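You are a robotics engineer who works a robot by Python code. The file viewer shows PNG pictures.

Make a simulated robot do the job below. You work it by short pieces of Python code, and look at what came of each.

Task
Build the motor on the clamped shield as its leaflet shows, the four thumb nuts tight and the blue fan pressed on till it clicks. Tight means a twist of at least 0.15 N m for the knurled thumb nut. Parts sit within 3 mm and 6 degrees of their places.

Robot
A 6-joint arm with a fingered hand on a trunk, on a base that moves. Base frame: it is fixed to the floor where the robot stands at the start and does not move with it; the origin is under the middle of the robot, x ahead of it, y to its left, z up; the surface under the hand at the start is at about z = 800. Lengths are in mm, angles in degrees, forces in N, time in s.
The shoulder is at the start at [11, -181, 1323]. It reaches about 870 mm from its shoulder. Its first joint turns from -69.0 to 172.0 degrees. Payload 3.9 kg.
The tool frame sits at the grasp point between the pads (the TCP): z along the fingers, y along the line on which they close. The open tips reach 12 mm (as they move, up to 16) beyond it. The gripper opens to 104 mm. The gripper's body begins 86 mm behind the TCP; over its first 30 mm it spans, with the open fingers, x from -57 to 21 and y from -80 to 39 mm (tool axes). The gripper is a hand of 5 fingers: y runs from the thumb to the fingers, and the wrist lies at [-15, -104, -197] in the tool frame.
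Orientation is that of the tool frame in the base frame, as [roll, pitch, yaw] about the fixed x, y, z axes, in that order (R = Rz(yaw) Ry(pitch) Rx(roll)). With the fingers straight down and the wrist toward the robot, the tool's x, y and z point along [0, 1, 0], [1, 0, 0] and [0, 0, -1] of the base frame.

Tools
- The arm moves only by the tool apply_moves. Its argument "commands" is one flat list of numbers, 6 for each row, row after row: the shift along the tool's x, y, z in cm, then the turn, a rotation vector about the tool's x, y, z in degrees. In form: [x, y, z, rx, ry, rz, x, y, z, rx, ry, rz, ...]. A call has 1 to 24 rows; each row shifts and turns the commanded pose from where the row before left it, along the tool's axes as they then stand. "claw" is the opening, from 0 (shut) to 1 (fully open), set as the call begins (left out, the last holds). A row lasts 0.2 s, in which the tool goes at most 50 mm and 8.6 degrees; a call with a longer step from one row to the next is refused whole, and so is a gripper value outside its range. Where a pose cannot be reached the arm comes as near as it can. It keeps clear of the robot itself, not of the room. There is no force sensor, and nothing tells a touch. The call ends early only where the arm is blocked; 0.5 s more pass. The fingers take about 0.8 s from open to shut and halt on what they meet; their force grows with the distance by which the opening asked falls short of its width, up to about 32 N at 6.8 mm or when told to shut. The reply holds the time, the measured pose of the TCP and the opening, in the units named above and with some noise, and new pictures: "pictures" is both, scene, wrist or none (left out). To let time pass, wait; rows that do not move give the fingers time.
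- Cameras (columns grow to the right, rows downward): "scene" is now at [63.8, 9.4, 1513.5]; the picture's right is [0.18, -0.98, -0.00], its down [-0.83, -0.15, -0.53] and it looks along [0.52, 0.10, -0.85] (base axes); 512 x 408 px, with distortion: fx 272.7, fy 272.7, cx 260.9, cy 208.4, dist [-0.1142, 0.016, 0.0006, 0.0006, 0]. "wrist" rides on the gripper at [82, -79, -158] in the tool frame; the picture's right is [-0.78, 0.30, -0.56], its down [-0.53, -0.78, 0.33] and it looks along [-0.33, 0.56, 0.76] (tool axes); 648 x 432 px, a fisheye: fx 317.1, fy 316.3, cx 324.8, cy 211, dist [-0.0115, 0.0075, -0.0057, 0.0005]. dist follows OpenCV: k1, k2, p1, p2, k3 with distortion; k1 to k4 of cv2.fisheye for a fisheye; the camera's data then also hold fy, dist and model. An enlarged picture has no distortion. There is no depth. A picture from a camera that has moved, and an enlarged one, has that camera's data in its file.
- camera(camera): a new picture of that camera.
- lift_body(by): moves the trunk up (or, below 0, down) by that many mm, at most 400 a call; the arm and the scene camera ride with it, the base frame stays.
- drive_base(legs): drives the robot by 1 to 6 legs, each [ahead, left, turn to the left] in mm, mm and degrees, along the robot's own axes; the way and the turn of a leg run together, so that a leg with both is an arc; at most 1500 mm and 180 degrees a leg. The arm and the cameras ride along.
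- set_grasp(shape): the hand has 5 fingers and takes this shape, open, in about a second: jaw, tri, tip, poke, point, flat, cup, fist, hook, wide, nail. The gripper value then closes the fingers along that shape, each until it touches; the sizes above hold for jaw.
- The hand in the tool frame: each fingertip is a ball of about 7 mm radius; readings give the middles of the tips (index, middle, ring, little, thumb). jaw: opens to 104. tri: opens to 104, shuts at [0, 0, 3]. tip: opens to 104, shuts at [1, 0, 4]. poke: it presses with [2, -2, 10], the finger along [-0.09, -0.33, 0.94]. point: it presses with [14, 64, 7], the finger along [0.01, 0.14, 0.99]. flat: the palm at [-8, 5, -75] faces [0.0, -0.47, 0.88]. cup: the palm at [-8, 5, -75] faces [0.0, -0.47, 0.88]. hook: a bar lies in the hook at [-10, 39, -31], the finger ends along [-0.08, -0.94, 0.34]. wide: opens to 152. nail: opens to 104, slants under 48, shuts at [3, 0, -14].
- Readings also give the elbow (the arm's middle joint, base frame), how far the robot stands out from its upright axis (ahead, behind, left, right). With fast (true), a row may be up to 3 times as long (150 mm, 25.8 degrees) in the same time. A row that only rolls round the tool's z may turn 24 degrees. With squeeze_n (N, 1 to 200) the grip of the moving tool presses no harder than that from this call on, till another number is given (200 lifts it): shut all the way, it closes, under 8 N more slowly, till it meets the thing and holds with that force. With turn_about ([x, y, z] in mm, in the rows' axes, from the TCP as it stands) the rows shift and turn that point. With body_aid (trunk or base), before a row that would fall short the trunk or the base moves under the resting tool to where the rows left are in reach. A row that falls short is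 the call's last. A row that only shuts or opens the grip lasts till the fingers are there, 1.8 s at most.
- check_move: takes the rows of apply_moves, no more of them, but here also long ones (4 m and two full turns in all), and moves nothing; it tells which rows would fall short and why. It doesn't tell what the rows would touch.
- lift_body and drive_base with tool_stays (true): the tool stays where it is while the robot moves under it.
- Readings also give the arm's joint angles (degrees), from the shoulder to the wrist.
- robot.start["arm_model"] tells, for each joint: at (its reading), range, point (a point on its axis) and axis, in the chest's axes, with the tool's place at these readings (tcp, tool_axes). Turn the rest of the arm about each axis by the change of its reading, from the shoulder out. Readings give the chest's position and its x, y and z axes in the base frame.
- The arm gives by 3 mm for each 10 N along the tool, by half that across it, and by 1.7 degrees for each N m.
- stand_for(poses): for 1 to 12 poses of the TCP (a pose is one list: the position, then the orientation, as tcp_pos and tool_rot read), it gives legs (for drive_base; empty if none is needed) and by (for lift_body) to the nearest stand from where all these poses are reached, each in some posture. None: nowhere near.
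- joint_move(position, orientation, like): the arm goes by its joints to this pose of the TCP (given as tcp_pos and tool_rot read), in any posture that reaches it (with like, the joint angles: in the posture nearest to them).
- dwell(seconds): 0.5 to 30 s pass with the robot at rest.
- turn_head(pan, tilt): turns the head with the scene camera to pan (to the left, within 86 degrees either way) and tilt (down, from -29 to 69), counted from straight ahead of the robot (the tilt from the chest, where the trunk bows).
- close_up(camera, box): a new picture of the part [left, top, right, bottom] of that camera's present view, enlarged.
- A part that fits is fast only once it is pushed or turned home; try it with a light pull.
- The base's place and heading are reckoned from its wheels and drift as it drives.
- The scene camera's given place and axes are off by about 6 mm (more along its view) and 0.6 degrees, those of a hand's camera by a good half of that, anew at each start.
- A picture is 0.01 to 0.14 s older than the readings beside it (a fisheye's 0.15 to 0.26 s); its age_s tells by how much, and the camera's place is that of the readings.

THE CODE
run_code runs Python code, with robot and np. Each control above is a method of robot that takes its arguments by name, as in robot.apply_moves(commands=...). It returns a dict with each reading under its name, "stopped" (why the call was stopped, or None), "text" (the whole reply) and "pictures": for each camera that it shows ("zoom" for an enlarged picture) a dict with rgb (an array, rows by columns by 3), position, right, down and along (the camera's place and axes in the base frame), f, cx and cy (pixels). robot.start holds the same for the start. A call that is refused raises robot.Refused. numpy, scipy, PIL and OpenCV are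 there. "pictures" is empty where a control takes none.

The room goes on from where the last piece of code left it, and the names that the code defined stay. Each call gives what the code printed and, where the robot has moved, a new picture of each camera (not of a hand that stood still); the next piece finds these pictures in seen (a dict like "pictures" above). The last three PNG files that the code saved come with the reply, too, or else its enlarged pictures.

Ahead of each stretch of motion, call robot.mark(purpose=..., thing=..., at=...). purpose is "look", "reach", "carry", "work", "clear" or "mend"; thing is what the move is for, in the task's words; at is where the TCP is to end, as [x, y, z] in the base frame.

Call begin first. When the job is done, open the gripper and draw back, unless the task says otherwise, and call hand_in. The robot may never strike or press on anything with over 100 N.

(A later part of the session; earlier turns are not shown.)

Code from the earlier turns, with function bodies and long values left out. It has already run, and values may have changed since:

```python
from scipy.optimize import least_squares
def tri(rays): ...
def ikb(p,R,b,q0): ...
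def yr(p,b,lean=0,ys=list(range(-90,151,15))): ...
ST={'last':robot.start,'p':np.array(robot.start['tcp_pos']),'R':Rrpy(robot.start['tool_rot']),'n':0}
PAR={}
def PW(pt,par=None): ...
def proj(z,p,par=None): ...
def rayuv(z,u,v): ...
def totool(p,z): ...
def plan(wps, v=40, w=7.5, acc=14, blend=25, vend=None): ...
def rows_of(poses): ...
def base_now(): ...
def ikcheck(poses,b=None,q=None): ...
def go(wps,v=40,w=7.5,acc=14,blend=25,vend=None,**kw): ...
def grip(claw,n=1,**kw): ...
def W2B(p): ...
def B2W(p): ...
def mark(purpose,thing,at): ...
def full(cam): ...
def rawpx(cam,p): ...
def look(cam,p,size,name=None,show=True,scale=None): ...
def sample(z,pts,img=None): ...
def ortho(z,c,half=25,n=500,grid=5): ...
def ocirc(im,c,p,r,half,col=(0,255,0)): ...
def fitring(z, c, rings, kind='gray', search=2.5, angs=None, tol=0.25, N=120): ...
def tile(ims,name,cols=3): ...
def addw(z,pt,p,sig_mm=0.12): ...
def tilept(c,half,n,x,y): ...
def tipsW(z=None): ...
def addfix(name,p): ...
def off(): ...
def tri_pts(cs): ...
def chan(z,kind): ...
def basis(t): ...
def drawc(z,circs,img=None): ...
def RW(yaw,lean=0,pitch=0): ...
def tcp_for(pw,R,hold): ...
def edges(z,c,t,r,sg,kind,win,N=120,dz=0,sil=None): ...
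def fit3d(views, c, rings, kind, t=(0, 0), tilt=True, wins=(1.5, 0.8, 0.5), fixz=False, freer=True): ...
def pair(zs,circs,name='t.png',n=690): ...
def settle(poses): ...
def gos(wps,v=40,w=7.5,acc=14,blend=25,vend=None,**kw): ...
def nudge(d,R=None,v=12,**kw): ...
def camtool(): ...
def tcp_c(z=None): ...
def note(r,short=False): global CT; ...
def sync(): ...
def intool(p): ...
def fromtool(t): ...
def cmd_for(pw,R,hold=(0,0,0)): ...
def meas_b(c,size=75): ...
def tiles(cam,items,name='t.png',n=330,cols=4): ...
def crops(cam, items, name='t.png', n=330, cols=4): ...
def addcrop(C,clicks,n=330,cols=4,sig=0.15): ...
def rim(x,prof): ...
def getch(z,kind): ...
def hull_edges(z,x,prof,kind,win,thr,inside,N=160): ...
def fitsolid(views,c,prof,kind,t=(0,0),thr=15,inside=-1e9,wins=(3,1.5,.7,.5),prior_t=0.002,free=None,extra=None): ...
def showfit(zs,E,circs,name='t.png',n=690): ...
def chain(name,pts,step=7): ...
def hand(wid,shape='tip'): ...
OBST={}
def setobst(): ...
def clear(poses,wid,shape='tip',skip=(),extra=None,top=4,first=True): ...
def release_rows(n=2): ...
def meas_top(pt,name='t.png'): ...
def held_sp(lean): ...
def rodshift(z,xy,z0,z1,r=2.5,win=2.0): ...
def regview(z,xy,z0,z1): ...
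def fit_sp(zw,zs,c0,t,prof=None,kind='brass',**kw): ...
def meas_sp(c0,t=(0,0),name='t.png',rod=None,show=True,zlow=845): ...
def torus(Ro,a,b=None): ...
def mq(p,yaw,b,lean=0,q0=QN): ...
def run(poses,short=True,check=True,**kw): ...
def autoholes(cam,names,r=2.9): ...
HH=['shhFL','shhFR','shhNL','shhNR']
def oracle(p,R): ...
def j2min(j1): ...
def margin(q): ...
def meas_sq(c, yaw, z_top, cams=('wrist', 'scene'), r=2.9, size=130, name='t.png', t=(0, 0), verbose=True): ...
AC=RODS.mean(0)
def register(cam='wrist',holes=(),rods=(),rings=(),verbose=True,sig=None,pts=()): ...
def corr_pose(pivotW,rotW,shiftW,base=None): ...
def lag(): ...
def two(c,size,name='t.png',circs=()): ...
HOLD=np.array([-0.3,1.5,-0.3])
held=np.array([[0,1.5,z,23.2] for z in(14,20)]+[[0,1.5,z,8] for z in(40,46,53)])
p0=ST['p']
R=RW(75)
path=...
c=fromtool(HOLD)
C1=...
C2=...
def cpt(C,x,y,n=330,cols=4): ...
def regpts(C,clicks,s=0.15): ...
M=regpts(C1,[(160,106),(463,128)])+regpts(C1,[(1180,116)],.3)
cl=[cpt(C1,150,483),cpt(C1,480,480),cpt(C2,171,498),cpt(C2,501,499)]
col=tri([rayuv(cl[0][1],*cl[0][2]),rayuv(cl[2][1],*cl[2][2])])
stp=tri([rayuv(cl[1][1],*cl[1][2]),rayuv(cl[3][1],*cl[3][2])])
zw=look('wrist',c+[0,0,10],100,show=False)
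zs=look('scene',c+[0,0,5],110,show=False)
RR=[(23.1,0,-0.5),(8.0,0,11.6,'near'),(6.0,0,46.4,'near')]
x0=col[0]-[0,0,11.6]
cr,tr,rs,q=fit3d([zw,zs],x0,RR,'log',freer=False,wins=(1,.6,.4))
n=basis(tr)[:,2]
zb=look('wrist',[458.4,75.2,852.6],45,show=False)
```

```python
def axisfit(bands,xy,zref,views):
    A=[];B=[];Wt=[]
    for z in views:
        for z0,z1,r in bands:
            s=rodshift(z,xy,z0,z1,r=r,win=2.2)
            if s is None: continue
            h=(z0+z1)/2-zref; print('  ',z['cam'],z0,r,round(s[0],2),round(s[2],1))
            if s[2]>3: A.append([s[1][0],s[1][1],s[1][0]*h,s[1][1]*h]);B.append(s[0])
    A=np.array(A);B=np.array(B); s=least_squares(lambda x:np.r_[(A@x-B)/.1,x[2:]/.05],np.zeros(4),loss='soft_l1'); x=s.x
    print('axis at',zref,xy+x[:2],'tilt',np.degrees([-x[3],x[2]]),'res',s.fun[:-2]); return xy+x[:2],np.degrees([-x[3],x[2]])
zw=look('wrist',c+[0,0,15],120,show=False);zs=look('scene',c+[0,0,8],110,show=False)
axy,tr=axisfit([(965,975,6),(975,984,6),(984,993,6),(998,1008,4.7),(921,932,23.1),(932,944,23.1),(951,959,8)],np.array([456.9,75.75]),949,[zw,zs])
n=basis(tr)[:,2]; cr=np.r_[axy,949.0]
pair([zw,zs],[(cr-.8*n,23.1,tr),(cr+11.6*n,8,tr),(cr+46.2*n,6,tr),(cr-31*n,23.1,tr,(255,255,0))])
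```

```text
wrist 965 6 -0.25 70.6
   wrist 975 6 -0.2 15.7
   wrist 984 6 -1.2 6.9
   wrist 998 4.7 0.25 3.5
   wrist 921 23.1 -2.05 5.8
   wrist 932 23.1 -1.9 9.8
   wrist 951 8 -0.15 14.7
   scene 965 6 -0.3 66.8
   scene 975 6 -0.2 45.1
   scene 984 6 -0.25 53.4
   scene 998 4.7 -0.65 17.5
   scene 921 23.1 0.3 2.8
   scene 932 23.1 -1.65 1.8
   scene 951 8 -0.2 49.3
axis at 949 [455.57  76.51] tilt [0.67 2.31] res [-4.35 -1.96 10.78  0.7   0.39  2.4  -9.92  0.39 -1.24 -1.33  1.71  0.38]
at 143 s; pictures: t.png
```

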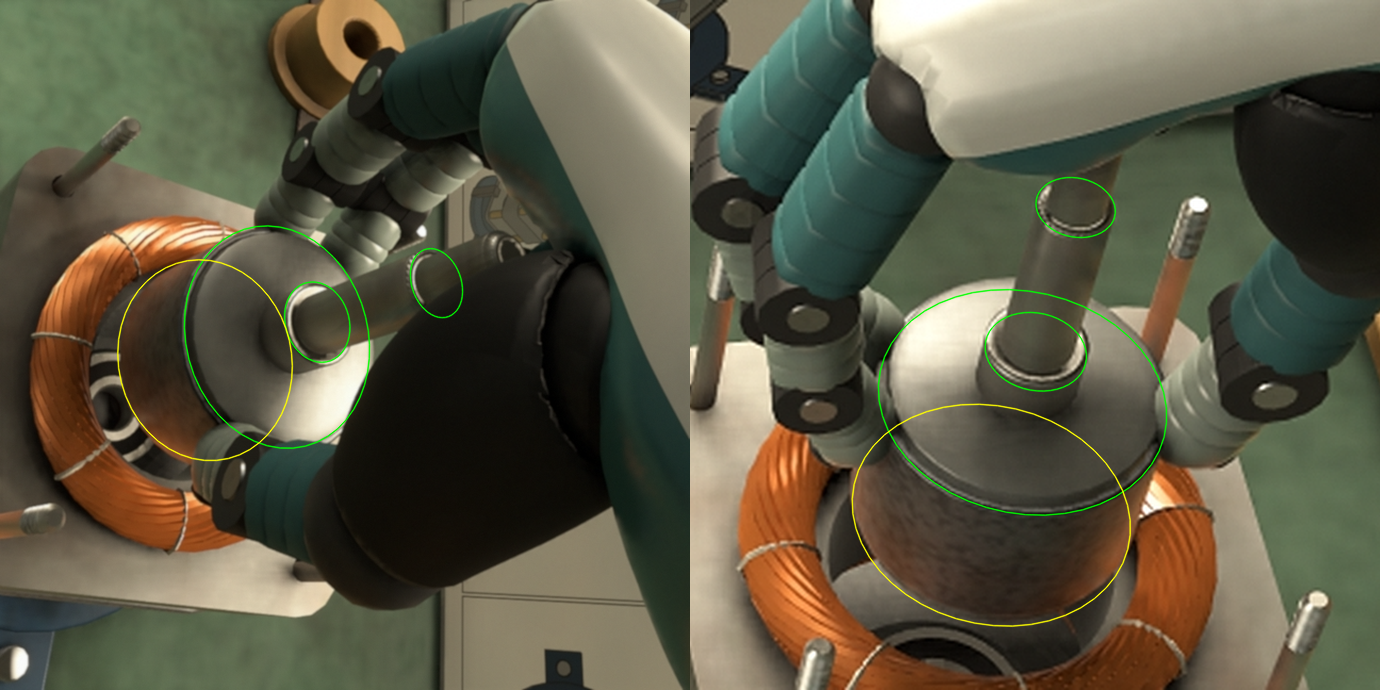

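```python
p0=ST['p']
gos([(p0+[1.1,-0.6,-12],None),(p0+[1.1,-0.6,-28],None)],v=8,acc=5,vend=3,blend=2)
c=np.array([458.1,75.3,921.0])
def regtips(names=('rodNL_top','rodNR_top','rodFR_top','rodFL_top')):
    PAR['p:wrist:%d'%ST['n']]=np.zeros(6); return crops('wrist',[(n,8) for n in names],'t2.png')
C1=regtips()
register('scene',HH,[(k,902,928) for k in('FR','NL','NR')],[('brg2',[(9,-1),(13.5,1)],'gray')],verbose=False)
register('wrist',HH,[(k,905,930) for k in('NL','NR')],sig=[1.2,1.2,1.2,.15,.15,.15])
zw=look('wrist',c+[0,0,15],120,show=False);zs=look('scene',c+[0,0,8],110,show=False)
axy,tr=axisfit([(c[2]+a,c[2]+b,r) for a,b,r in[(16,26,6),(26,35,6),(2,10,8)]],c[:2],c[2],[zw,zs])
pair([zw,zs],[(c,23.1),(c+[0,0,11.6],8),(c+[0,0,46.2],6)])
```

```text
n 77 t 144.3 tcp [457.33  73.97 919.36] ylp [74.94 -0.03  0.19] err [-0.41 -0.12 -1.04] rd [-0.13 -0.39 -1.3 ] [-0.19  0.02 -0.01] w 34.0 i [8.9, 28.1, 3.9] t [0.1, -26.3, 3.1] stop None
reg scene [-0.06 -0.03 -0.02 -0.    0.01  0.01] res [ 0.01  0.05  0.   -0.16  0.17  0.18 -0.1  -0.02 -0.12 -0.03  0.26 -0.03 -0.29]
   shhFL [-0.16 -2.81  0.  ] [2.73] 1.0 True
   shhFR [-0.44 -2.31  0.  ] [2.76] 1.0 True
   shhNL [ 0.19 -2.26  0.  ] [2.79] 1.0 True
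   shhNR [-0.12 -1.88  0.  ] [2.82] 1.0 True
   NL 905 -0.25 34.4 True
   NR 905 -0.15 31.2 True
reg wrist [ 0.3  -0.    0.92  0.1  -0.01  0.06] res [-0.08 -0.19  0.05 -0.26 -0.09  0.21  0.19  0.03 -0.04 -0.06]
   wrist 937.0 6 0.25 24.3
   wrist 947.0 6 0.5 9.8
   wrist 923.0 8 0.4 14.2
   scene 937.0 6 -0.25 25.5
   scene 947.0 6 -0.3 19.8
   scene 923.0 8 -0.05 37.8
axis at 921.0 [458.49  75.12] tilt [-0.28  0.79] res [ 1.6  -0.64 -0.32  0.32 -0.16 -0.15]
at 144 s; pictures: scene, wrist, t2.png, t.png
```

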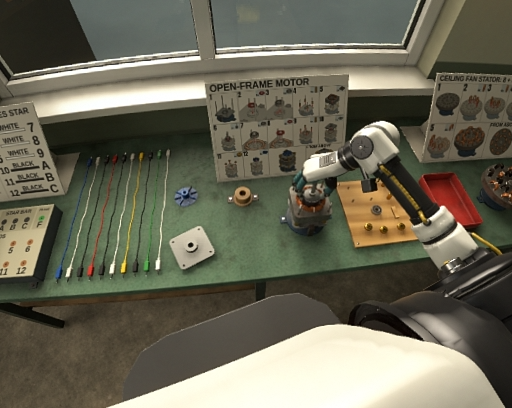

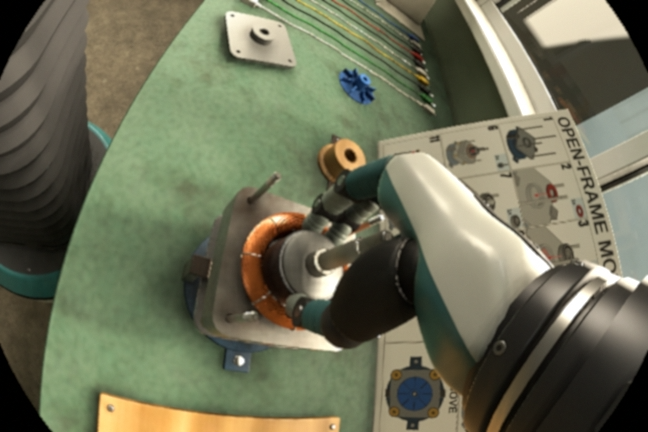

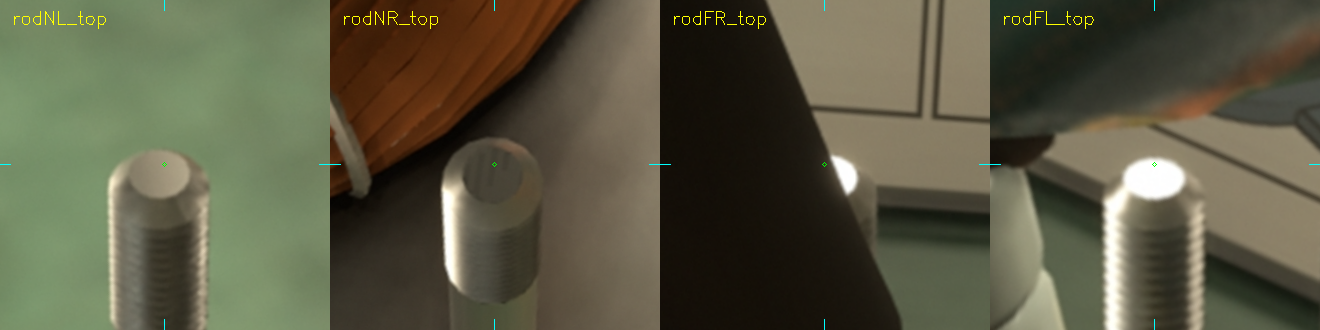

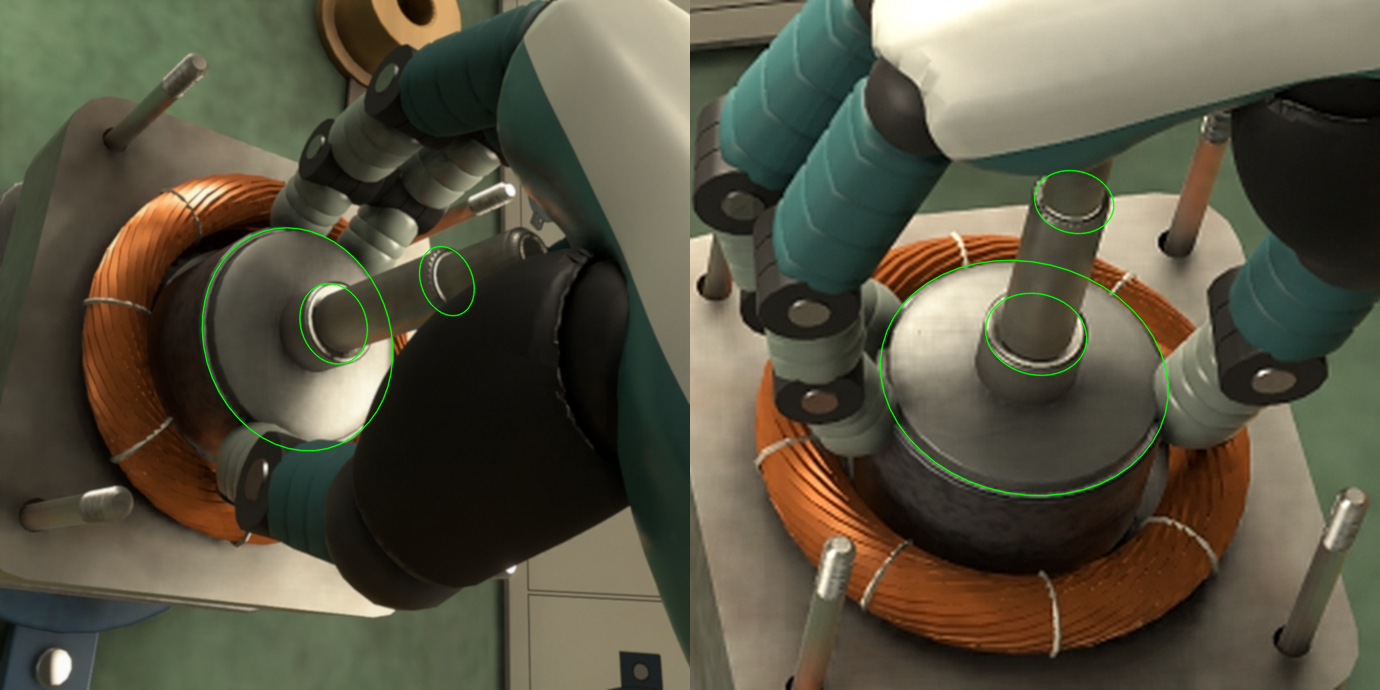

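```python
p1=ST['p']+[-0.4,0.1,-2.4]; R=ST['R']
run([(p1,R)],check=False)
mark('clear','rotor',p1+[0,0,14])
run([(p1,R),(p1,R),(p1+[0,0,5],R),(p1+[0,0,12],R),(p1+[0,0,14],R),(p1+[0,0,14],R)],claw=0.56,check=False)
c=np.array([458.2,75.3,897.2])
zw,zs=two(c+[0,0,25],125,circs=[(c,23.1),(c+[0,0,11.6],8),(c+[0,0,46.2],6),(c+[0,0,65],3.5)])
```

```text
n 78 t 144.7 tcp [458.57  74.12 920.31] ylp [74.86 -0.15  0.12] err [ 1.24 -0.07  2.31] rd [ 0.37 -0.29  0.7 ] [-0.16 -0.11 -0.09] w 33.5 i [9.1, 27.7, 3.3] t [0.1, -26.3, 3.1] stop None
n 79 t 146.7 tcp [458.08  74.21 932.13] ylp [74.89 -0.07  0.17] err [0.75 0.02 0.13] rd [ 1.07 -0.39 -0.1 ] [-0.18 -0.02 -0.05] w 58.7 i [9.3, 36.3, 4.1] t [0.2, -37.4, 2.6] stop None
at 147 s; pictures: scene, wrist, t.png
```

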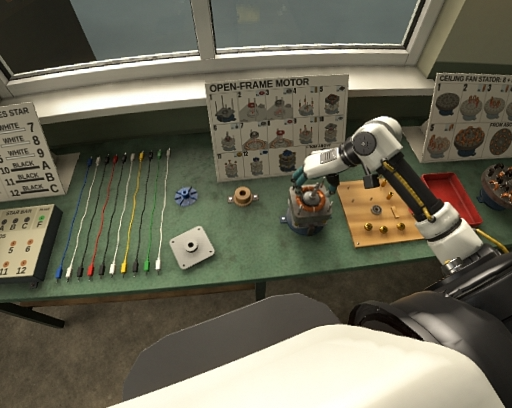

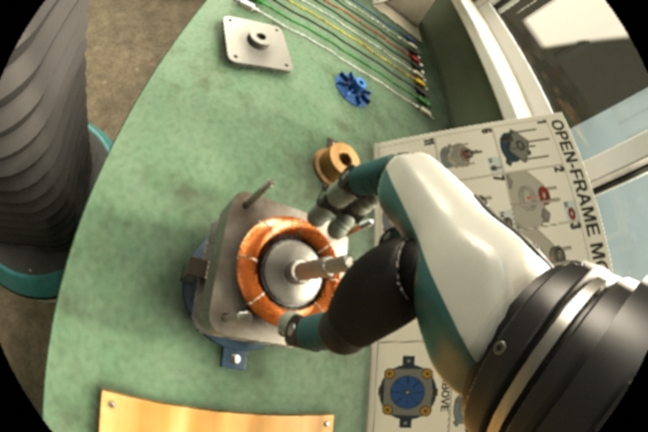

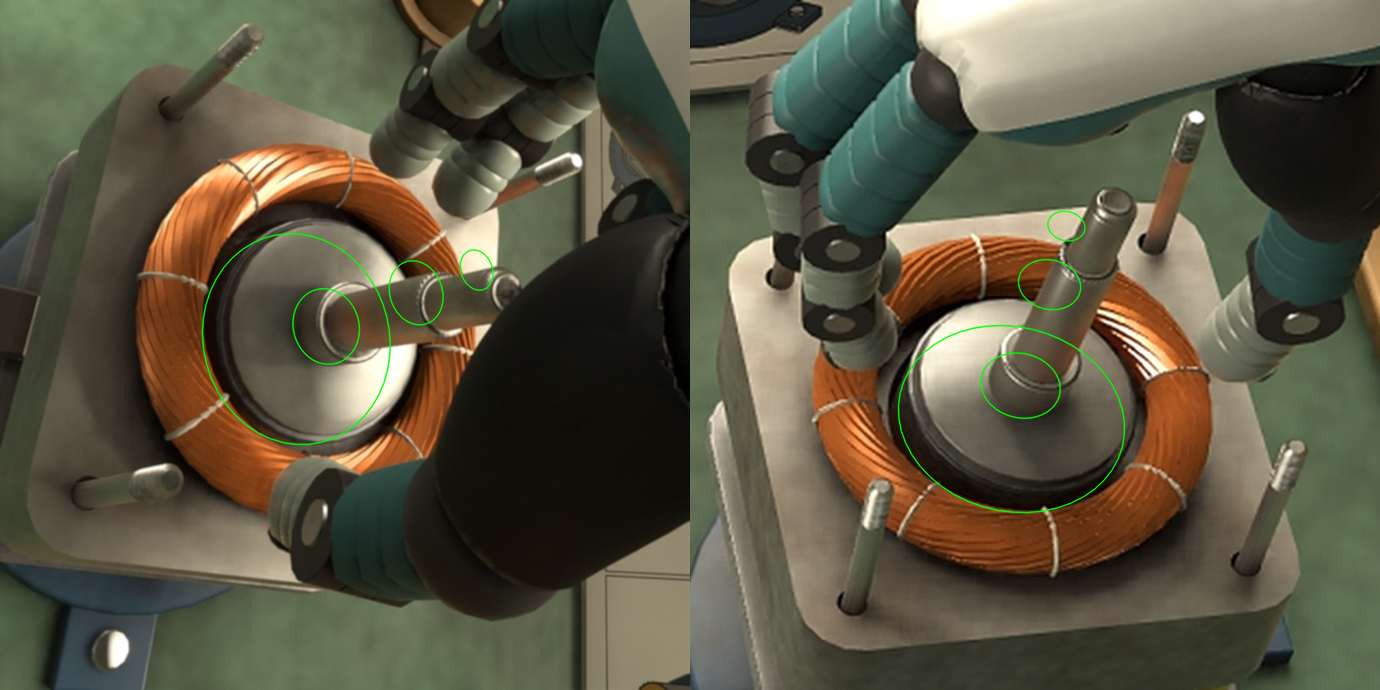

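```python
def ppx(z,x,y,n=690):
    s=n/z['rgb'].shape[0]; m=max((int(z['rgb'].shape[1]*s)-n)//2,0); return rayuv(z,((x%n)+m+.5)/s-.5,(y+.5)/s-.5)
def regrods(z0=905,z1=930,**kw):
    register('scene',HH,[(k,z0,z1) for k in('FR','NL','NR')],verbose=False)
    register('wrist',HH,[(k,z0,z1) for k in('NL','NR')],sig=[1.2,1.2,1.2,.15,.15,.15],verbose=False)
regrods()
top=tri([ppx(zw,507,291),ppx(zs,1113,207)]); col=tri([ppx(zw,350,321),ppx(zs,1040,363)]); print(top,col)
ax=(top[0]-col[0]); print(np.linalg.norm(ax)); ax/=np.linalg.norm(ax); print(ax,'body top',col[0]-11.6*ax,'body bottom',col[0]-41.6*ax,'end?',col[0]-66*ax)
C1=crops('wrist',[(top[0],10),(col[0],14)]);C2=crops('scene',[(top[0],10),(col[0],14)],'t2.png')
```

```text
reg scene [-0.05 -0.   -0.01 -0.    0.01  0.  ] res [-0.09  0.13 -0.03 -0.18  0.15  0.16  0.05  0.   -0.23  0.08  0.19]
reg wrist [-0.78 -1.12 -0.51 -0.03 -0.05  0.08] res [-0.03 -0.31 -0.15 -0.27  0.03  0.37  0.11  0.25  0.14 -0.16]
(array([456.25,  68.24, 970.72]), [0.85, 0.85]) (array([457.06,  73.14, 918.34]), [0.42, 0.42])
52.61344332038029
[-0.02 -0.09  1.  ] body top [457.25  74.23 906.79] body bottom [457.71  77.02 876.92] end? [458.09  79.29 852.63]
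at 147 s; pictures: t.png, t2.png
```

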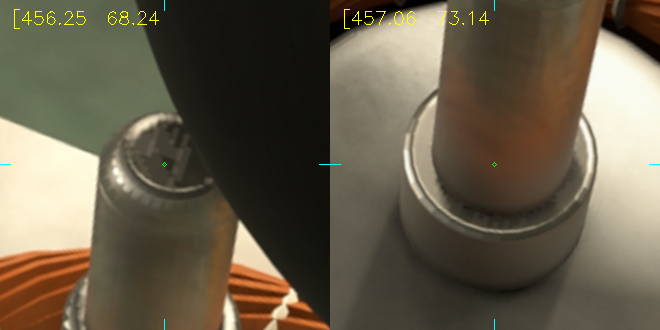

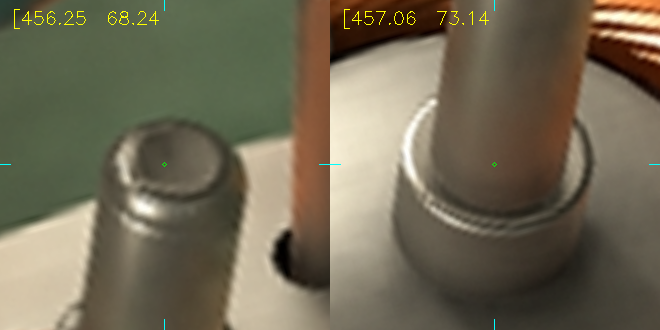

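```python
TH=np.array([0.2,-37.4,2.6]); R=ST['R']; BIAS=np.array([0.2,0.0,-0.2])
a=cmd_for([456.6,53,954],R,TH); b_=cmd_for([457.4,65.6,954],R,TH)
mark('mend','rotor',b_)
path=plan([(a,R)],v=16,acc=8,vend=6)+[(a+(b_-a)*t,R) for t in(.25,.45,.62,.78,.9,1,1)]
OBST['shaft']=(456.7,70,5.5,971); clear(path[:-7],58,'tri')
run(path)
zw,zs=two(c+[0,0,30],125,circs=[(c,23.1),(c+[0,0,11.6],8),(c+[0,0,46.2],6),(c+[0,0,64.3],3.5)])
```

```text
clear [('shaft', (3.2, 'thumb', 0.8)), ('rodFL', (6.6, 'middle', 0.2)), ('winding', (17.1, 'index', 0.0)), ('rodNR', (20.0, 'thumb', 0.0))]
n 80 t 149.0 tcp [466.69 103.09 957.23] ylp [74.95 -0.13  0.16] err [0.65 0.31 0.43] rd [ 0.25 -0.48  1.1 ] [-0.19 -0.08  0.01] w 58.5 i [9.3, 36.3, 4.1] t [0.5, -37.6, 2.6] stop None
at 149 s; pictures: scene, wrist, t.png
```

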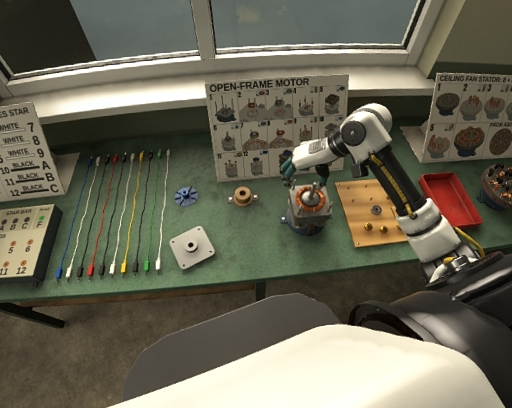

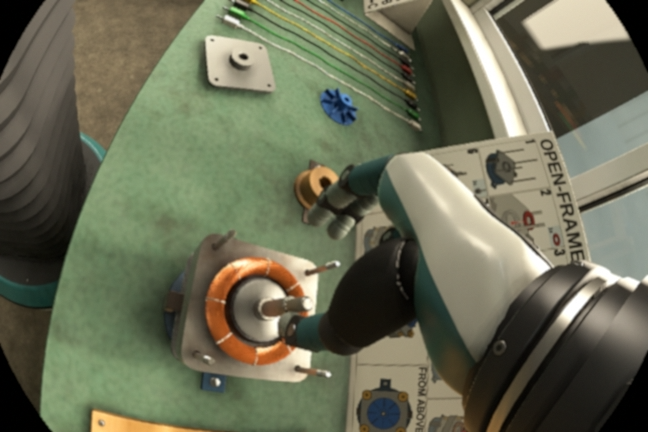

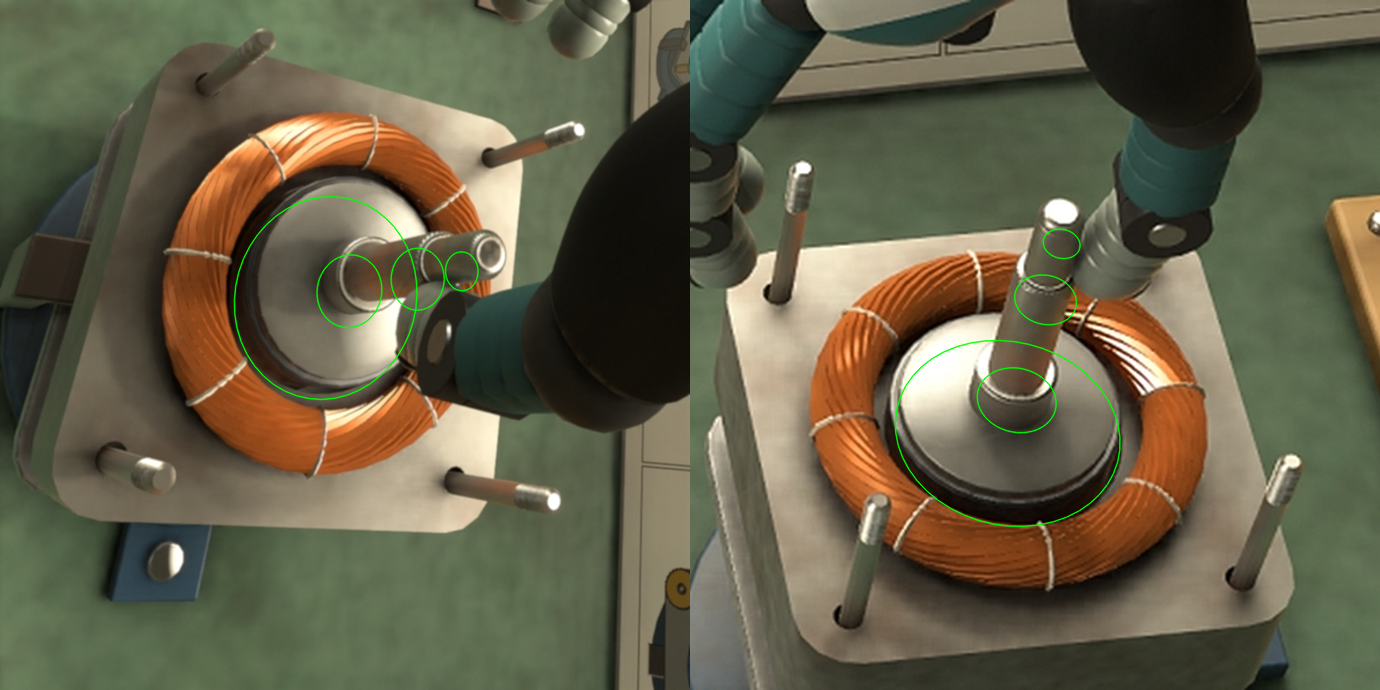

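```python
PAR['p:wrist:%d'%ST['n']]=np.zeros(6)
M=[('pt',zw,PW(k),proj(zw,(lambda o,d:o+d*100)(*ppx(zw,*xy))),0.2) for k,xy in [('rodNL_top',(265,36)),('rodFL_top',(578,130)),('rodFR_top',(553,501)),('rodNR_top',(157,477))]]
register('wrist',(),[(k,905,928) for k in('FL','FR','NL','NR')],pts=M,sig=[1.2,1.2,1.2,.15,.15,.15])
register('scene',HH,[(k,905,928) for k in('FL','FR','NL','NR')],verbose=False)
top=tri([ppx(zw,488,251),ppx(zs,1061,212)]); col=tri([ppx(zw,371,275),ppx(zs,1015,371)]); print(top,col)
ax=(top[0]-col[0]); print(np.linalg.norm(ax)); ax/=np.linalg.norm(ax); print(ax,'body top',col[0]-11.6*ax,'body bottom',col[0]-41.6*ax,'end?',col[0]-66*ax)
z1=look('wrist',c+[0,0,45],90,show=False);z2=look('scene',c+[0,0,45],90,show=False)
axisfit([(909,917,8),(922,932,6),(932,942,6),(955,965,4.7)],col[0][:2],852.6,[z1,z2])
print(fromtool(ST['last']['fingertips'][4]))
pair([z1,z2],[(top[0],3.5),(col[0],8)])
```

```text
FL 905 -1.35 38.8 True
   FR 905 -1.6 53.0 True
   NL 905 -0.95 9.7 True
   NR 905 -1.65 30.6 True
reg wrist [ 0.17 -1.68  0.02  0.04  0.06  0.16] res [ 0.44 -0.49  0.8   0.24  0.18  1.73  0.22 -0.7  -0.76  0.2   2.52  0.57]
reg scene [-0.01 -0.08 -0.01 -0.01  0.    0.03] res [-0.04  0.02  0.03 -0.16  0.03  0.2  -0.04  0.05 -0.27 14.19 -0.71 -0.21]
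(array([459.21,  76.53, 969.84]), [0.24, 0.24]) (array([459.61,  76.59, 917.07]), [0.09, 0.09])
52.775043920997646
[-0.01 -0.    1.  ] body top [459.7   76.61 905.47] body bottom [459.92  76.64 875.47] end? [460.11  76.67 851.07]
   wrist 909 8 -0.05 47.3
   wrist 922 6 -0.1 36.6
   wrist 932 6 -0.1 26.9
   wrist 955 4.7 0.35 26.5
   scene 909 8 0.1 53.2
   scene 922 6 0.25 194.7
   scene 932 6 0.3 28.3
   scene 955 4.7 0.85 9.2
axis at 852.6 [459.88  77.49] tilt [ 0.77 -0.53] res [-1.24  0.6   1.57 -0.71 -0.57  0.18  1.28 -0.53]
[457.51  65.79 954.74]
at 149 s; pictures: t.png
```

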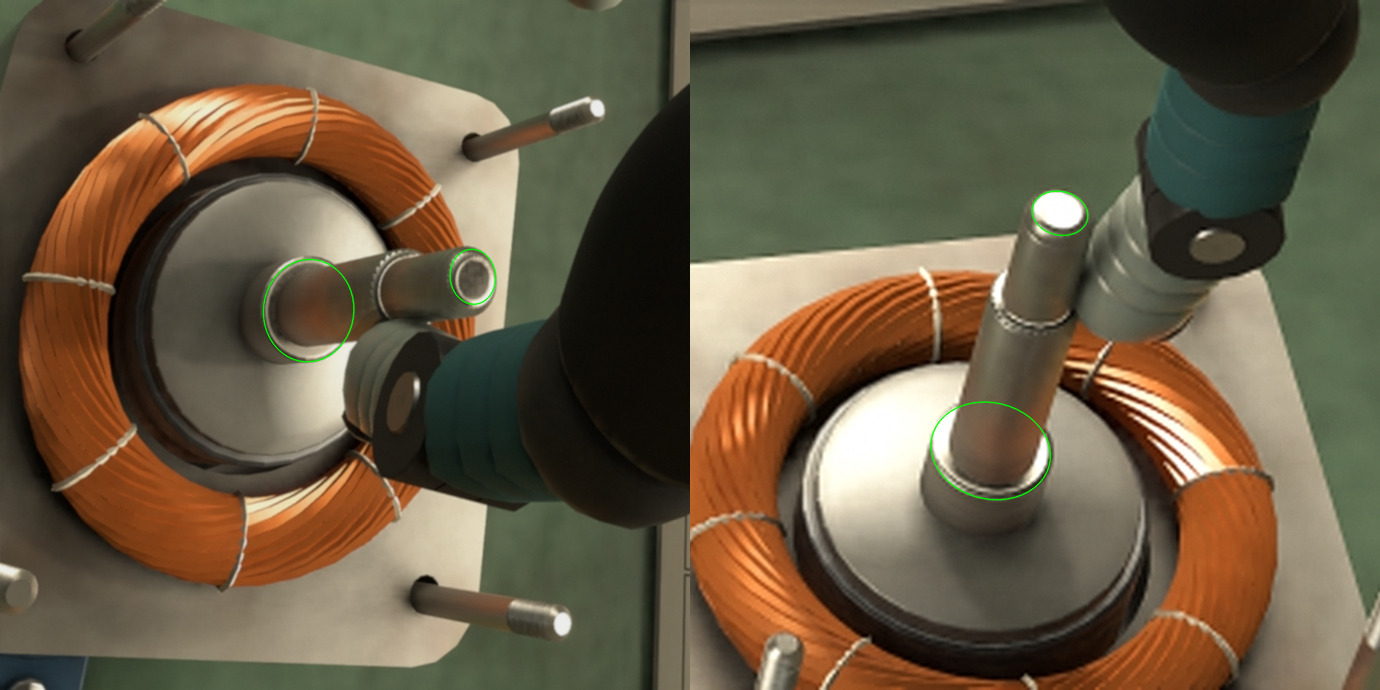

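```python
p0=ST['p'];R=ST['R']; t0=np.array([457.7,64.1])
W=[(455,64.6),(452.3,66.2),(450.6,67.9),(451.3,68.8),(452.0,69.5),(452.7,70.1),(452.7,70.1)]
run([(p0+np.r_[np.array(w)-t0,0],R) for w in W],check=False)
zw,zs=two(c+[0,0,30],125,circs=[(c,23.1),(c+[0,0,11.6],8),(c+[0,0,46.2],6),(c+[0,0,64.3],3.5)])
```

```text
n 81 t 150.6 tcp [461.66 109.49 958.21] ylp [74.86 -0.13  0.17] err [0.62 0.71 1.41] rd [ 0.55 -0.48  0.9 ] [-0.19 -0.08 -0.08] w 58.4 i [9.3, 36.3, 4.1] t [0.6, -38.5, 2.7] stop None
at 151 s; pictures: scene, wrist, t.png
```

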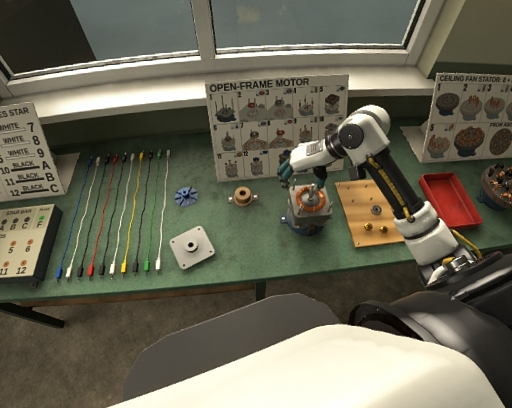

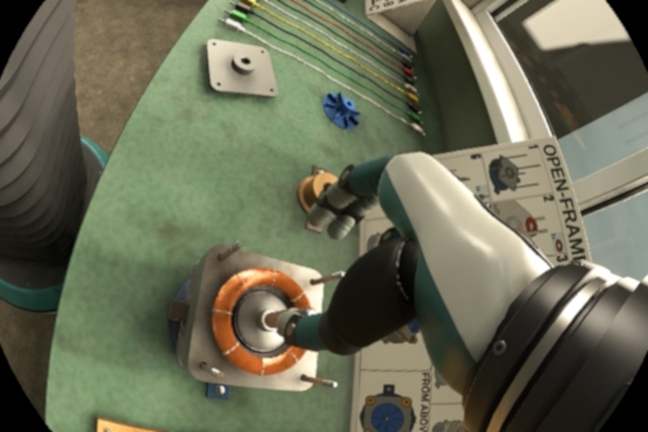

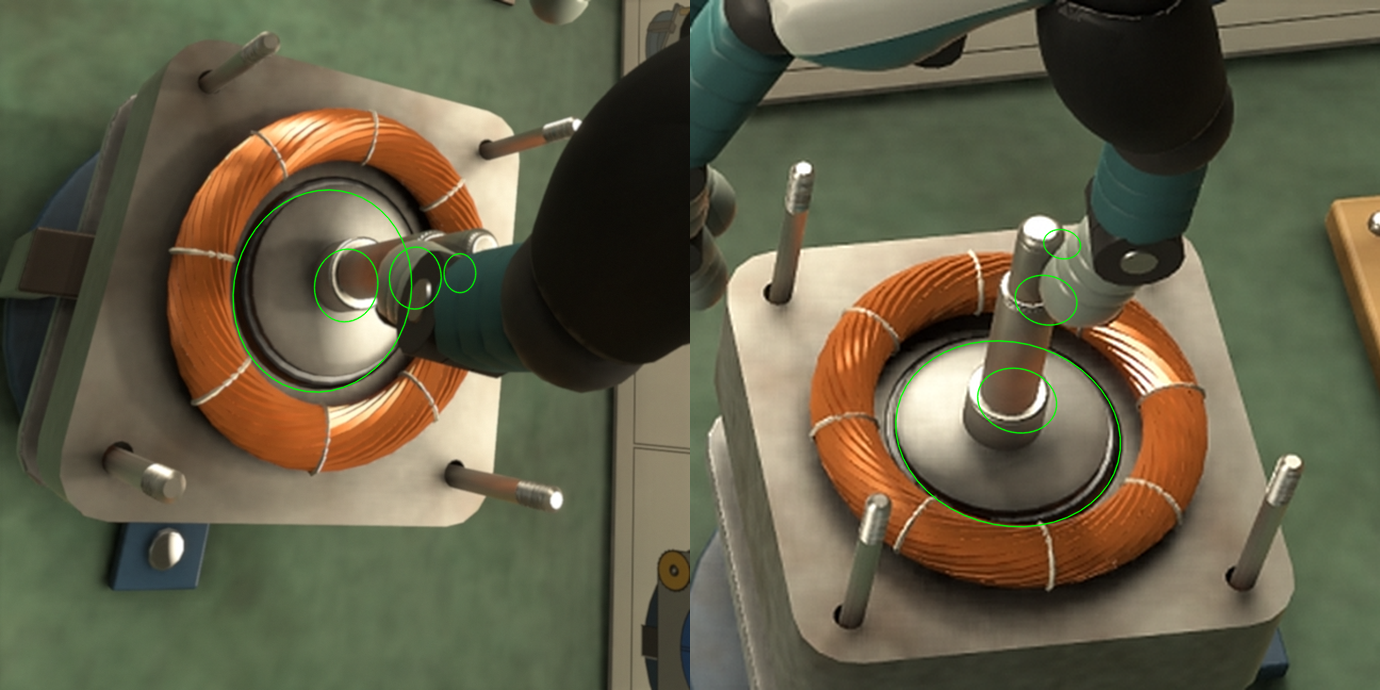

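```python
print(ST['n'], ST['p'], ST['pm'])
PAR['p:wrist:%d'%ST['n']]=np.zeros(6)
def tipreg(zw,clicks,z0=905,z1=928,rods=('FL','FR','NL','NR')):
    PAR['p:wrist:%d'%ST['n']]=np.zeros(6)
    M=[('pt',zw,PW('rod%s_top'%k),proj(zw,(lambda o,d:o+d*100)(*ppx(zw,*xy))),0.2) for k,xy in clicks]
    return register('wrist',(),[(k,z0,z1) for k in rods],pts=M,sig=[1.2,1.2,1.2,.15,.15,.15],verbose=False)
tipreg(zw,[('NL',(271,39)),('FR',(556,499)),('NR',(171,485))])
register('scene',HH,[(k,905,928) for k in('FR','NL','NR')],verbose=False)
col=tri([ppx(zw,360,273),ppx(zs,1009,391)]); print('collar',col)
z1=look('wrist',c+[0,0,20],80,show=False);z2=look('scene',c+[0,0,25],90,show=False)
pair([z1,z2],[(col[0],8),(np.r_[AC[:2],897.2],24.3,(0,0),(255,0,0))])
```

```text
81 [461.05 108.78 956.8 ] [461.66 109.49 958.21]
reg wrist [-0.35 -1.29 -2.41  0.08 -0.05  0.23] res [ 1.57  0.23 -1.1   0.77 -0.52  0.09 -0.17  0.82 -0.17  1.06]
reg scene [ 0.01 -0.04 -0.03 -0.01  0.    0.03] res [ 0.02 -0.06  0.17 -0.14  0.11  0.13  0.04  0.17 15.14 -0.38 -0.58]
collar (array([459.64,  76.73, 909.9 ]), [0.21, 0.21])
at 151 s; pictures: t.png
```

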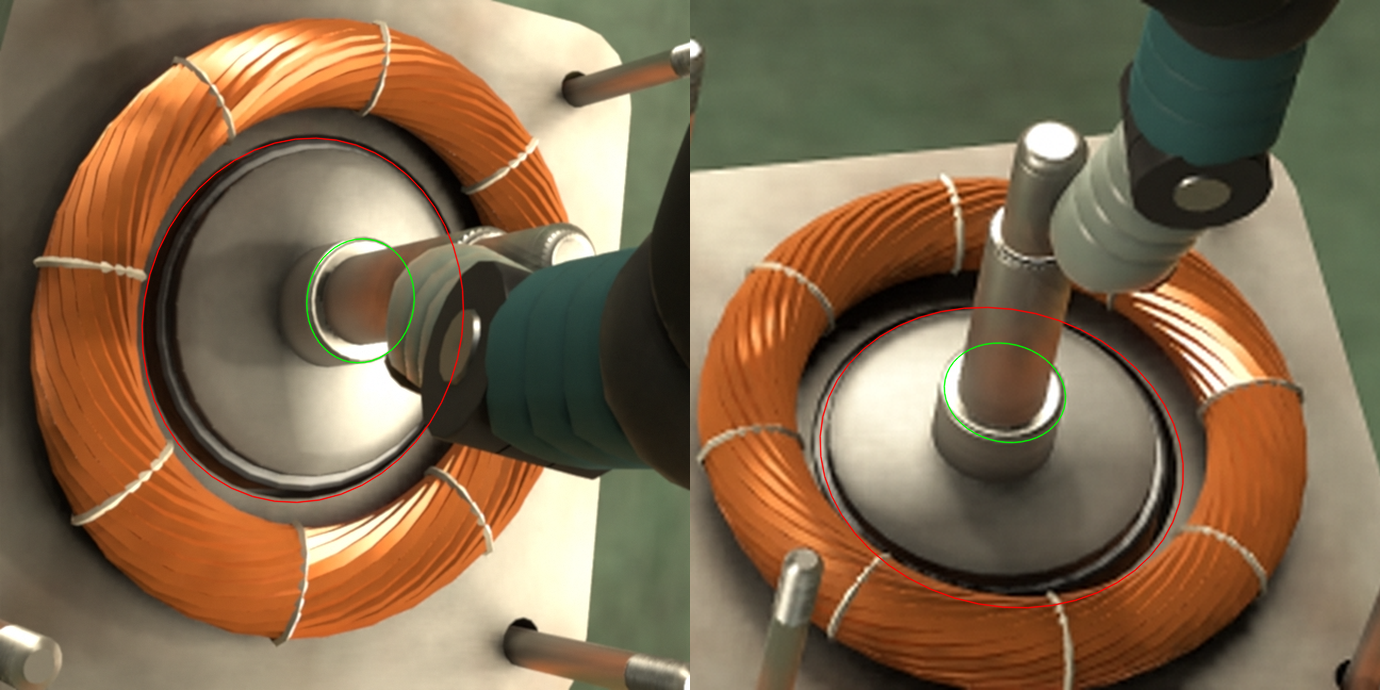

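```python
import inspect
print({k:(np.round(v,2).tolist() if isinstance(v,np.ndarray) else v) for k,v in ST.items() if k in ('p','pm','n','stand')})
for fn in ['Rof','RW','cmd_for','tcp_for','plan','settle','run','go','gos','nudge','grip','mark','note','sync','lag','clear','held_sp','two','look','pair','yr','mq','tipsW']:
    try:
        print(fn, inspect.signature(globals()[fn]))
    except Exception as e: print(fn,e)
print(OBST)
```

```text
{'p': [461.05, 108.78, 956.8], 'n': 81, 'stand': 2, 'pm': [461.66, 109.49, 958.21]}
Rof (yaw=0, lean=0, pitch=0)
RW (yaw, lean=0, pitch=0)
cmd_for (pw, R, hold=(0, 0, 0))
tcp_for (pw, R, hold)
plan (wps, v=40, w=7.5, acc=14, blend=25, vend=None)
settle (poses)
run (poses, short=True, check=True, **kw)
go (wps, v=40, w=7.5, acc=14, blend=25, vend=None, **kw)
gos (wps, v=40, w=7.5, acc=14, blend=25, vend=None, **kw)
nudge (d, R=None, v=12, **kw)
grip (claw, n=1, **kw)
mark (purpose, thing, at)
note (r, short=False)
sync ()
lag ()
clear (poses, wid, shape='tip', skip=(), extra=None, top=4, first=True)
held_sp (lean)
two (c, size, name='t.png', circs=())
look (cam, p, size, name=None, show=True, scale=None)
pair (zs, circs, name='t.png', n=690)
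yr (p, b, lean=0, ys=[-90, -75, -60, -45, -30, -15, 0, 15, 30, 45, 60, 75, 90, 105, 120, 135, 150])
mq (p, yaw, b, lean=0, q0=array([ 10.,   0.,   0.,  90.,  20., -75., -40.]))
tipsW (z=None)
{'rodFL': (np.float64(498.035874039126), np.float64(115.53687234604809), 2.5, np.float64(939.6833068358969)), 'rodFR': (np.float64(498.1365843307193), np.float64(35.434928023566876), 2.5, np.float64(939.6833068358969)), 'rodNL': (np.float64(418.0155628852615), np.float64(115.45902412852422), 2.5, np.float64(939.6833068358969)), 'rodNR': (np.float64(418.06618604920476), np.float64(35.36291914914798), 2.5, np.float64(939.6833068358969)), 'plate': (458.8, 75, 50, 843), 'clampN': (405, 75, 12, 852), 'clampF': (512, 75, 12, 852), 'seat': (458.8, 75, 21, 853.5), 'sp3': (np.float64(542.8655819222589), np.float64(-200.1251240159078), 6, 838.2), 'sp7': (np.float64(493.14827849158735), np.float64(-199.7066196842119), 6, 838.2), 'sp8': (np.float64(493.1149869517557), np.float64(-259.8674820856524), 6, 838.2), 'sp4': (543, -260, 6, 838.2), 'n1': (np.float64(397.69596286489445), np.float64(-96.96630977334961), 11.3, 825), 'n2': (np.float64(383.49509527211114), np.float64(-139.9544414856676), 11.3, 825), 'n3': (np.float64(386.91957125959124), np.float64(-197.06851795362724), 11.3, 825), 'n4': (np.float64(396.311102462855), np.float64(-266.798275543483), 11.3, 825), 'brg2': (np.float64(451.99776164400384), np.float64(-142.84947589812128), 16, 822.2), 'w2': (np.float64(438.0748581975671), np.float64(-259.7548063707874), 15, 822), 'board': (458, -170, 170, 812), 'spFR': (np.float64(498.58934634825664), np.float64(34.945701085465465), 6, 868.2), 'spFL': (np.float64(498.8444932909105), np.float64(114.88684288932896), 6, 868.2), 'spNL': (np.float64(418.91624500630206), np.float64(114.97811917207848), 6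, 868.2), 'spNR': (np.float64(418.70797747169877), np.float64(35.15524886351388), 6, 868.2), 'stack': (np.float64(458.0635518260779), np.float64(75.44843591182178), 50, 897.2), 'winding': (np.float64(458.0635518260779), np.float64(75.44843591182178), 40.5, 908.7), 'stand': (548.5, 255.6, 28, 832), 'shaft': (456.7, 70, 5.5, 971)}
at 151 s; pictures: none, as the robot has not moved
```

```python
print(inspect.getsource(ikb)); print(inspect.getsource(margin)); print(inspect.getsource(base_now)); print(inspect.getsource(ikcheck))
print(base_now(), ST['last']['joint angles'], ST['last']['chest position'], ST['last']['trunk travel left (down, up)'])
ys=list(range(-90,151,15)); print(' '*14,''.join('%d'%(abs(y)//15%10) for y in ys))
T={'brg2':(452,-143,822),'w2':(438,-260,822),'w2hi':(438,-260,880),'sp3':(543,-200,832),'sp4':(543,-260,832),'sp4hi':(543,-260,880),'sp7':(493,-200,832),'sp8':(493,-260,832),'n1':(398,-97,820),'n4':(396,-267,820),'AChi':(458,75,990),'AC':(458,75,915),'NL':(418,115,950),'FL':(498,115,950),'FR':(498,35,950),'NR':(418,35,950)}
for b in [base_now(),(0,180,8),(0,120,0),(20,180,0),(0,277,0),(0,200,-10)]:
    print(b)
    for k,p in T.items(): print('  %-12s'%k,yr(W2B(p),b,0), yr(W2B(p),b,20))
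```

```text
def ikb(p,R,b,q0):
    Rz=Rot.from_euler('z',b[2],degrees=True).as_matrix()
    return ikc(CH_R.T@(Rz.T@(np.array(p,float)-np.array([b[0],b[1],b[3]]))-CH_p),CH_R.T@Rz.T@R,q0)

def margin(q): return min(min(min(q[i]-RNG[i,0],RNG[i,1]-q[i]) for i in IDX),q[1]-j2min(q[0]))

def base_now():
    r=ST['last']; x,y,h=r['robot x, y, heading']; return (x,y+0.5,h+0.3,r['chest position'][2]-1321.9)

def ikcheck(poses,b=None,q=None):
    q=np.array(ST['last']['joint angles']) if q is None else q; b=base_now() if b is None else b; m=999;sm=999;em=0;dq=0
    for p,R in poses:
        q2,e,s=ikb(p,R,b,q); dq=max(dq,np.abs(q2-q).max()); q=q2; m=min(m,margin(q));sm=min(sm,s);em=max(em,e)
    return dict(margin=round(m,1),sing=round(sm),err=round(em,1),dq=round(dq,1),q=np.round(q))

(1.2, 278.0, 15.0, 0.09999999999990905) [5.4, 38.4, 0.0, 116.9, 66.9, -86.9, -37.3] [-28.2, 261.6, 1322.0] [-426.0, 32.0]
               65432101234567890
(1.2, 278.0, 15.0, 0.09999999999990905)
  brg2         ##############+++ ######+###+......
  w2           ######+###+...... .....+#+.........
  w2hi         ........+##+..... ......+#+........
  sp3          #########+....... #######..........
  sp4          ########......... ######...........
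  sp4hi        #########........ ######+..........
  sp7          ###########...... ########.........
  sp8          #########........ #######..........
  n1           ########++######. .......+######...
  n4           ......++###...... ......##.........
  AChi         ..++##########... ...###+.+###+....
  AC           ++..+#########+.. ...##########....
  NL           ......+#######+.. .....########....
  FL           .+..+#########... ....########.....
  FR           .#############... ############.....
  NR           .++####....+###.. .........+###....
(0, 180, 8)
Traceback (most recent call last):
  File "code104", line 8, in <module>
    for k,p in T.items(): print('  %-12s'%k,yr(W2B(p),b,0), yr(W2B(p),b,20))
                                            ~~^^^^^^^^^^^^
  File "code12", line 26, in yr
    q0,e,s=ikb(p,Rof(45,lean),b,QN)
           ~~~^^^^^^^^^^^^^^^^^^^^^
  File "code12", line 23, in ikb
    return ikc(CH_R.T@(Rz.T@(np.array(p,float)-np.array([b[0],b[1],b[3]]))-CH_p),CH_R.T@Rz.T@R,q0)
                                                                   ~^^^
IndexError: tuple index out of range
at 151 s; pictures: none, as the robot has not moved
```

```python
print(' '*14,''.join('%d'%(abs(y)//15%10) for y in ys))
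for b in [(0,180,8,0),(0,120,0,0),(0,200,0,0),(0,277,0,0),(0,200,-10,0),(-30,230,0,0)]:
    print(b)
    for k,p in T.items(): print('  %-12s'%k,yr(W2B(p),b,0), yr(W2B(p),b,20))
```

```text
65432101234567890
(0, 180, 8, 0)
  brg2         ###############.. ############+....
  w2           #############+... ##########.......
  w2hi         ##############... #####+#####.....+
  sp3          ###########...... #########........
  sp4          ##########....... #######+.........
  sp4hi        ###########...... ########.........
  sp7          #############.... ##########.......
  sp8          ###########+..... #########........
  n1           ...+###########.. ..+##########....
  n4           ###############+. ###########.....+
  AChi         .........###..... .......####......
  AC           .........####.... .......#####.....
  NL           ...........+..... ........+##+.....
  FL           .........+###.... .......+####.....
  FR           .......######.... .....+######.....
  NR           ........#####.... ......######.....
(0, 120, 0, 0)
  brg2         .....+########+.. ....########+....
  w2           ##############+.. ###########......
  w2hi         #############+... ############.....
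  sp3          ###########+..... #########........
  sp4          ##########+...... ########.........
  sp4hi        ###########...... #########........
  sp7          #############+... ##########+......
  sp8          ############..... #########........
  n1           .......+######... .....+######+....
  n4           ##############+.. ############+...+
  AChi         ................. ..........+......
  AC           ................. ..........++.....
  NL           ................. .................
  FL           ................. ...........+++...
  FR           ..........+#+.... ........###+.....
  NR           ................. .........++......
(0, 200, 0, 0)
  brg2         ##############+.. +##########......
  w2           ###########+..... #########........
  w2hi         #############.... ##########.......
  sp3          ##########....... ########.........
  sp4          #########........ #######..........
  sp4hi        #########+....... #######+.........
  sp7          ###########+..... #########........
  sp8          ##########....... ########.........
  n1           ....+#########... ...##########....
  n4           #############.... #########+.......
  AChi         .........+#...... .......###+......
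  AC           ..........##+.... .......+###+.....
  NL           ................. .........++......
  FL           ..........+#+.... ........###+.....
  FR           ........####+.... ......#####+.....
  NR           .........###..... ......+####......
(0, 277, 0, 0)
  brg2         ############+.... #########+.......
  w2           #########+....... #######..........
  w2hi         ##########+...... ########.........
  sp3          ########+........ ......+..........
  sp4          .######.......... #####............
  sp4hi        ########......... ######...........
  sp7          ##########....... #######+.........
  sp8          ########......... ######...........
  n1           ##############+.. ############+...+
  n4           ##########....... #######+.........
  AChi         .......#####..... .....######......
  AC           .......+#####.... .....+#####+.....
  NL           .........###..... .......####......
  FL           ........####+.... ......#####+.....
  FR           .....#######+.... ...+#######+.....
  NR           ......#######.... ....#######+.....
(0, 200, -10, 0)
  brg2         ++++#########.... ..+#######.......
  w2           ###########...... ########.........
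  w2hi         ############..... #########........
  sp3          #########........ #######..........
  sp4          .#######......... ######...........
  sp4hi        #########........ #######..........
  sp7          ##########+...... ########.........
  sp8          #########........ #######..........
  n1           ......+#######... ....+########....
  n4           ############..... #########........
  AChi         ................. .........+.......
  AC           ................. .........+#+..+..
  NL           ................. .................
  FL           ................. ...........++....
  FR           ..........+#+.... .......+####+....
  NR           ................. ........##.......
(-30, 230, 0, 0)
  brg2         ############+.... #########+.......
  w2           ##########....... #######+.........
  w2hi         ###########...... ########+........
  sp3          +#######+........ ######+..........
  sp4          .+#####.......... #####+...........
  sp4hi        +#######......... ######...........
  sp7          ##########....... ########.........
  sp8          #########........ ######+..........
  n1           #++###########+.. .+##########+....
  n4           ###########...... ########.........
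  AChi         ........####..... ......#####......
  AC           ........+####.... ......+#####.....
  NL           ..........+#..... ........###......
  FL           .........####.... .......######....
  FR           ......+######.... ....+#######+....
  NR           .......+####+.... .....+#####......
at 151 s; pictures: none, as the robot has not moved
```

```python
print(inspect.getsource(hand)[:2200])
OBST['shaft']=(459.5,77,5,963)
b2=PW('brg2'); print(b2)
for yw in (30,45,60,75):
    R=RW(yw); p0=ST['p']
    tgt=cmd_for([b2[0],b2[1],858],R,(0,0,0))
    ps=plan([(p0+[-4,-4,2],None),(p0+[-4,-6,40],None),(cmd_for([456,-20,1000],R),RW((75+yw)/2)),(cmd_for([b2[0],b2[1],900],R),R),(tgt,R)],blend=[3,25,50,25,0])
    print(yw,ikcheck(ps),len(ps)); clear(ps[2:],56,'tri',first=False)
    clear([(cmd_for([b2[0],b2[1],823],R),R)],46,'tri',first=False,skip=('brg2','board'))
```

```text
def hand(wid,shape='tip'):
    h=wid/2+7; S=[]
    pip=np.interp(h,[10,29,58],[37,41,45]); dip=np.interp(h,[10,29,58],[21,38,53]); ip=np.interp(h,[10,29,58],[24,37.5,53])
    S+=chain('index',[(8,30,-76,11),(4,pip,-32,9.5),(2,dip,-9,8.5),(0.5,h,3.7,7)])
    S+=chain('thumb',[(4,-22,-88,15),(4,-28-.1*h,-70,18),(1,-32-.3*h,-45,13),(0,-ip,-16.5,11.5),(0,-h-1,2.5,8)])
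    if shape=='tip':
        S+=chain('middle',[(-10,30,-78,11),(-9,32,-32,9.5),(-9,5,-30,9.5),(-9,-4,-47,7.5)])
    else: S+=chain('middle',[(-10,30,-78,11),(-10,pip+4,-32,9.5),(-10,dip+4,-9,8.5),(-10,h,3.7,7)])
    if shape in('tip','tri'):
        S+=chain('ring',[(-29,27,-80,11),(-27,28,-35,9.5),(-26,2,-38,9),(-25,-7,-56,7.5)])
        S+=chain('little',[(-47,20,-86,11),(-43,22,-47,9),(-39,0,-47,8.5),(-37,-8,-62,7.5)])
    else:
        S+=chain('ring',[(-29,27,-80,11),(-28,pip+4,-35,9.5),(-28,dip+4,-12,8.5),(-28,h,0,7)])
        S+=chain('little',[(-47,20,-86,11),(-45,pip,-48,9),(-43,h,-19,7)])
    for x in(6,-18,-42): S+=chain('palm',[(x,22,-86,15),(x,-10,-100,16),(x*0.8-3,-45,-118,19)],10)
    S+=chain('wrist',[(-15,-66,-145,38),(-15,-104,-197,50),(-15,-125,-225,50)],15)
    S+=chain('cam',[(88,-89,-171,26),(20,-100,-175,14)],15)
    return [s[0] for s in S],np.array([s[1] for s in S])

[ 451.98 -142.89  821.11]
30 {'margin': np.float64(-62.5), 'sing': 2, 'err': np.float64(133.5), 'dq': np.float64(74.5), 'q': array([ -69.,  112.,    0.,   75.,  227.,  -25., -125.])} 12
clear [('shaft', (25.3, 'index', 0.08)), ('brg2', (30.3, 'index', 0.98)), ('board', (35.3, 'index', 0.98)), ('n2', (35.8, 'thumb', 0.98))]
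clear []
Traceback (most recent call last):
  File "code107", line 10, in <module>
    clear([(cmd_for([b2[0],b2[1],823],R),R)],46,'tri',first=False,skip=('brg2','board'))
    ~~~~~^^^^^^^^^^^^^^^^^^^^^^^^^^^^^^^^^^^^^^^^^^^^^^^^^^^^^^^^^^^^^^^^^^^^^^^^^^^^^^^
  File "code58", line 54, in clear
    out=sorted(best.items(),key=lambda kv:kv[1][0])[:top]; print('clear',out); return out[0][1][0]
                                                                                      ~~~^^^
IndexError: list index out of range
at 151 s; pictures: none, as the robot has not moved
```

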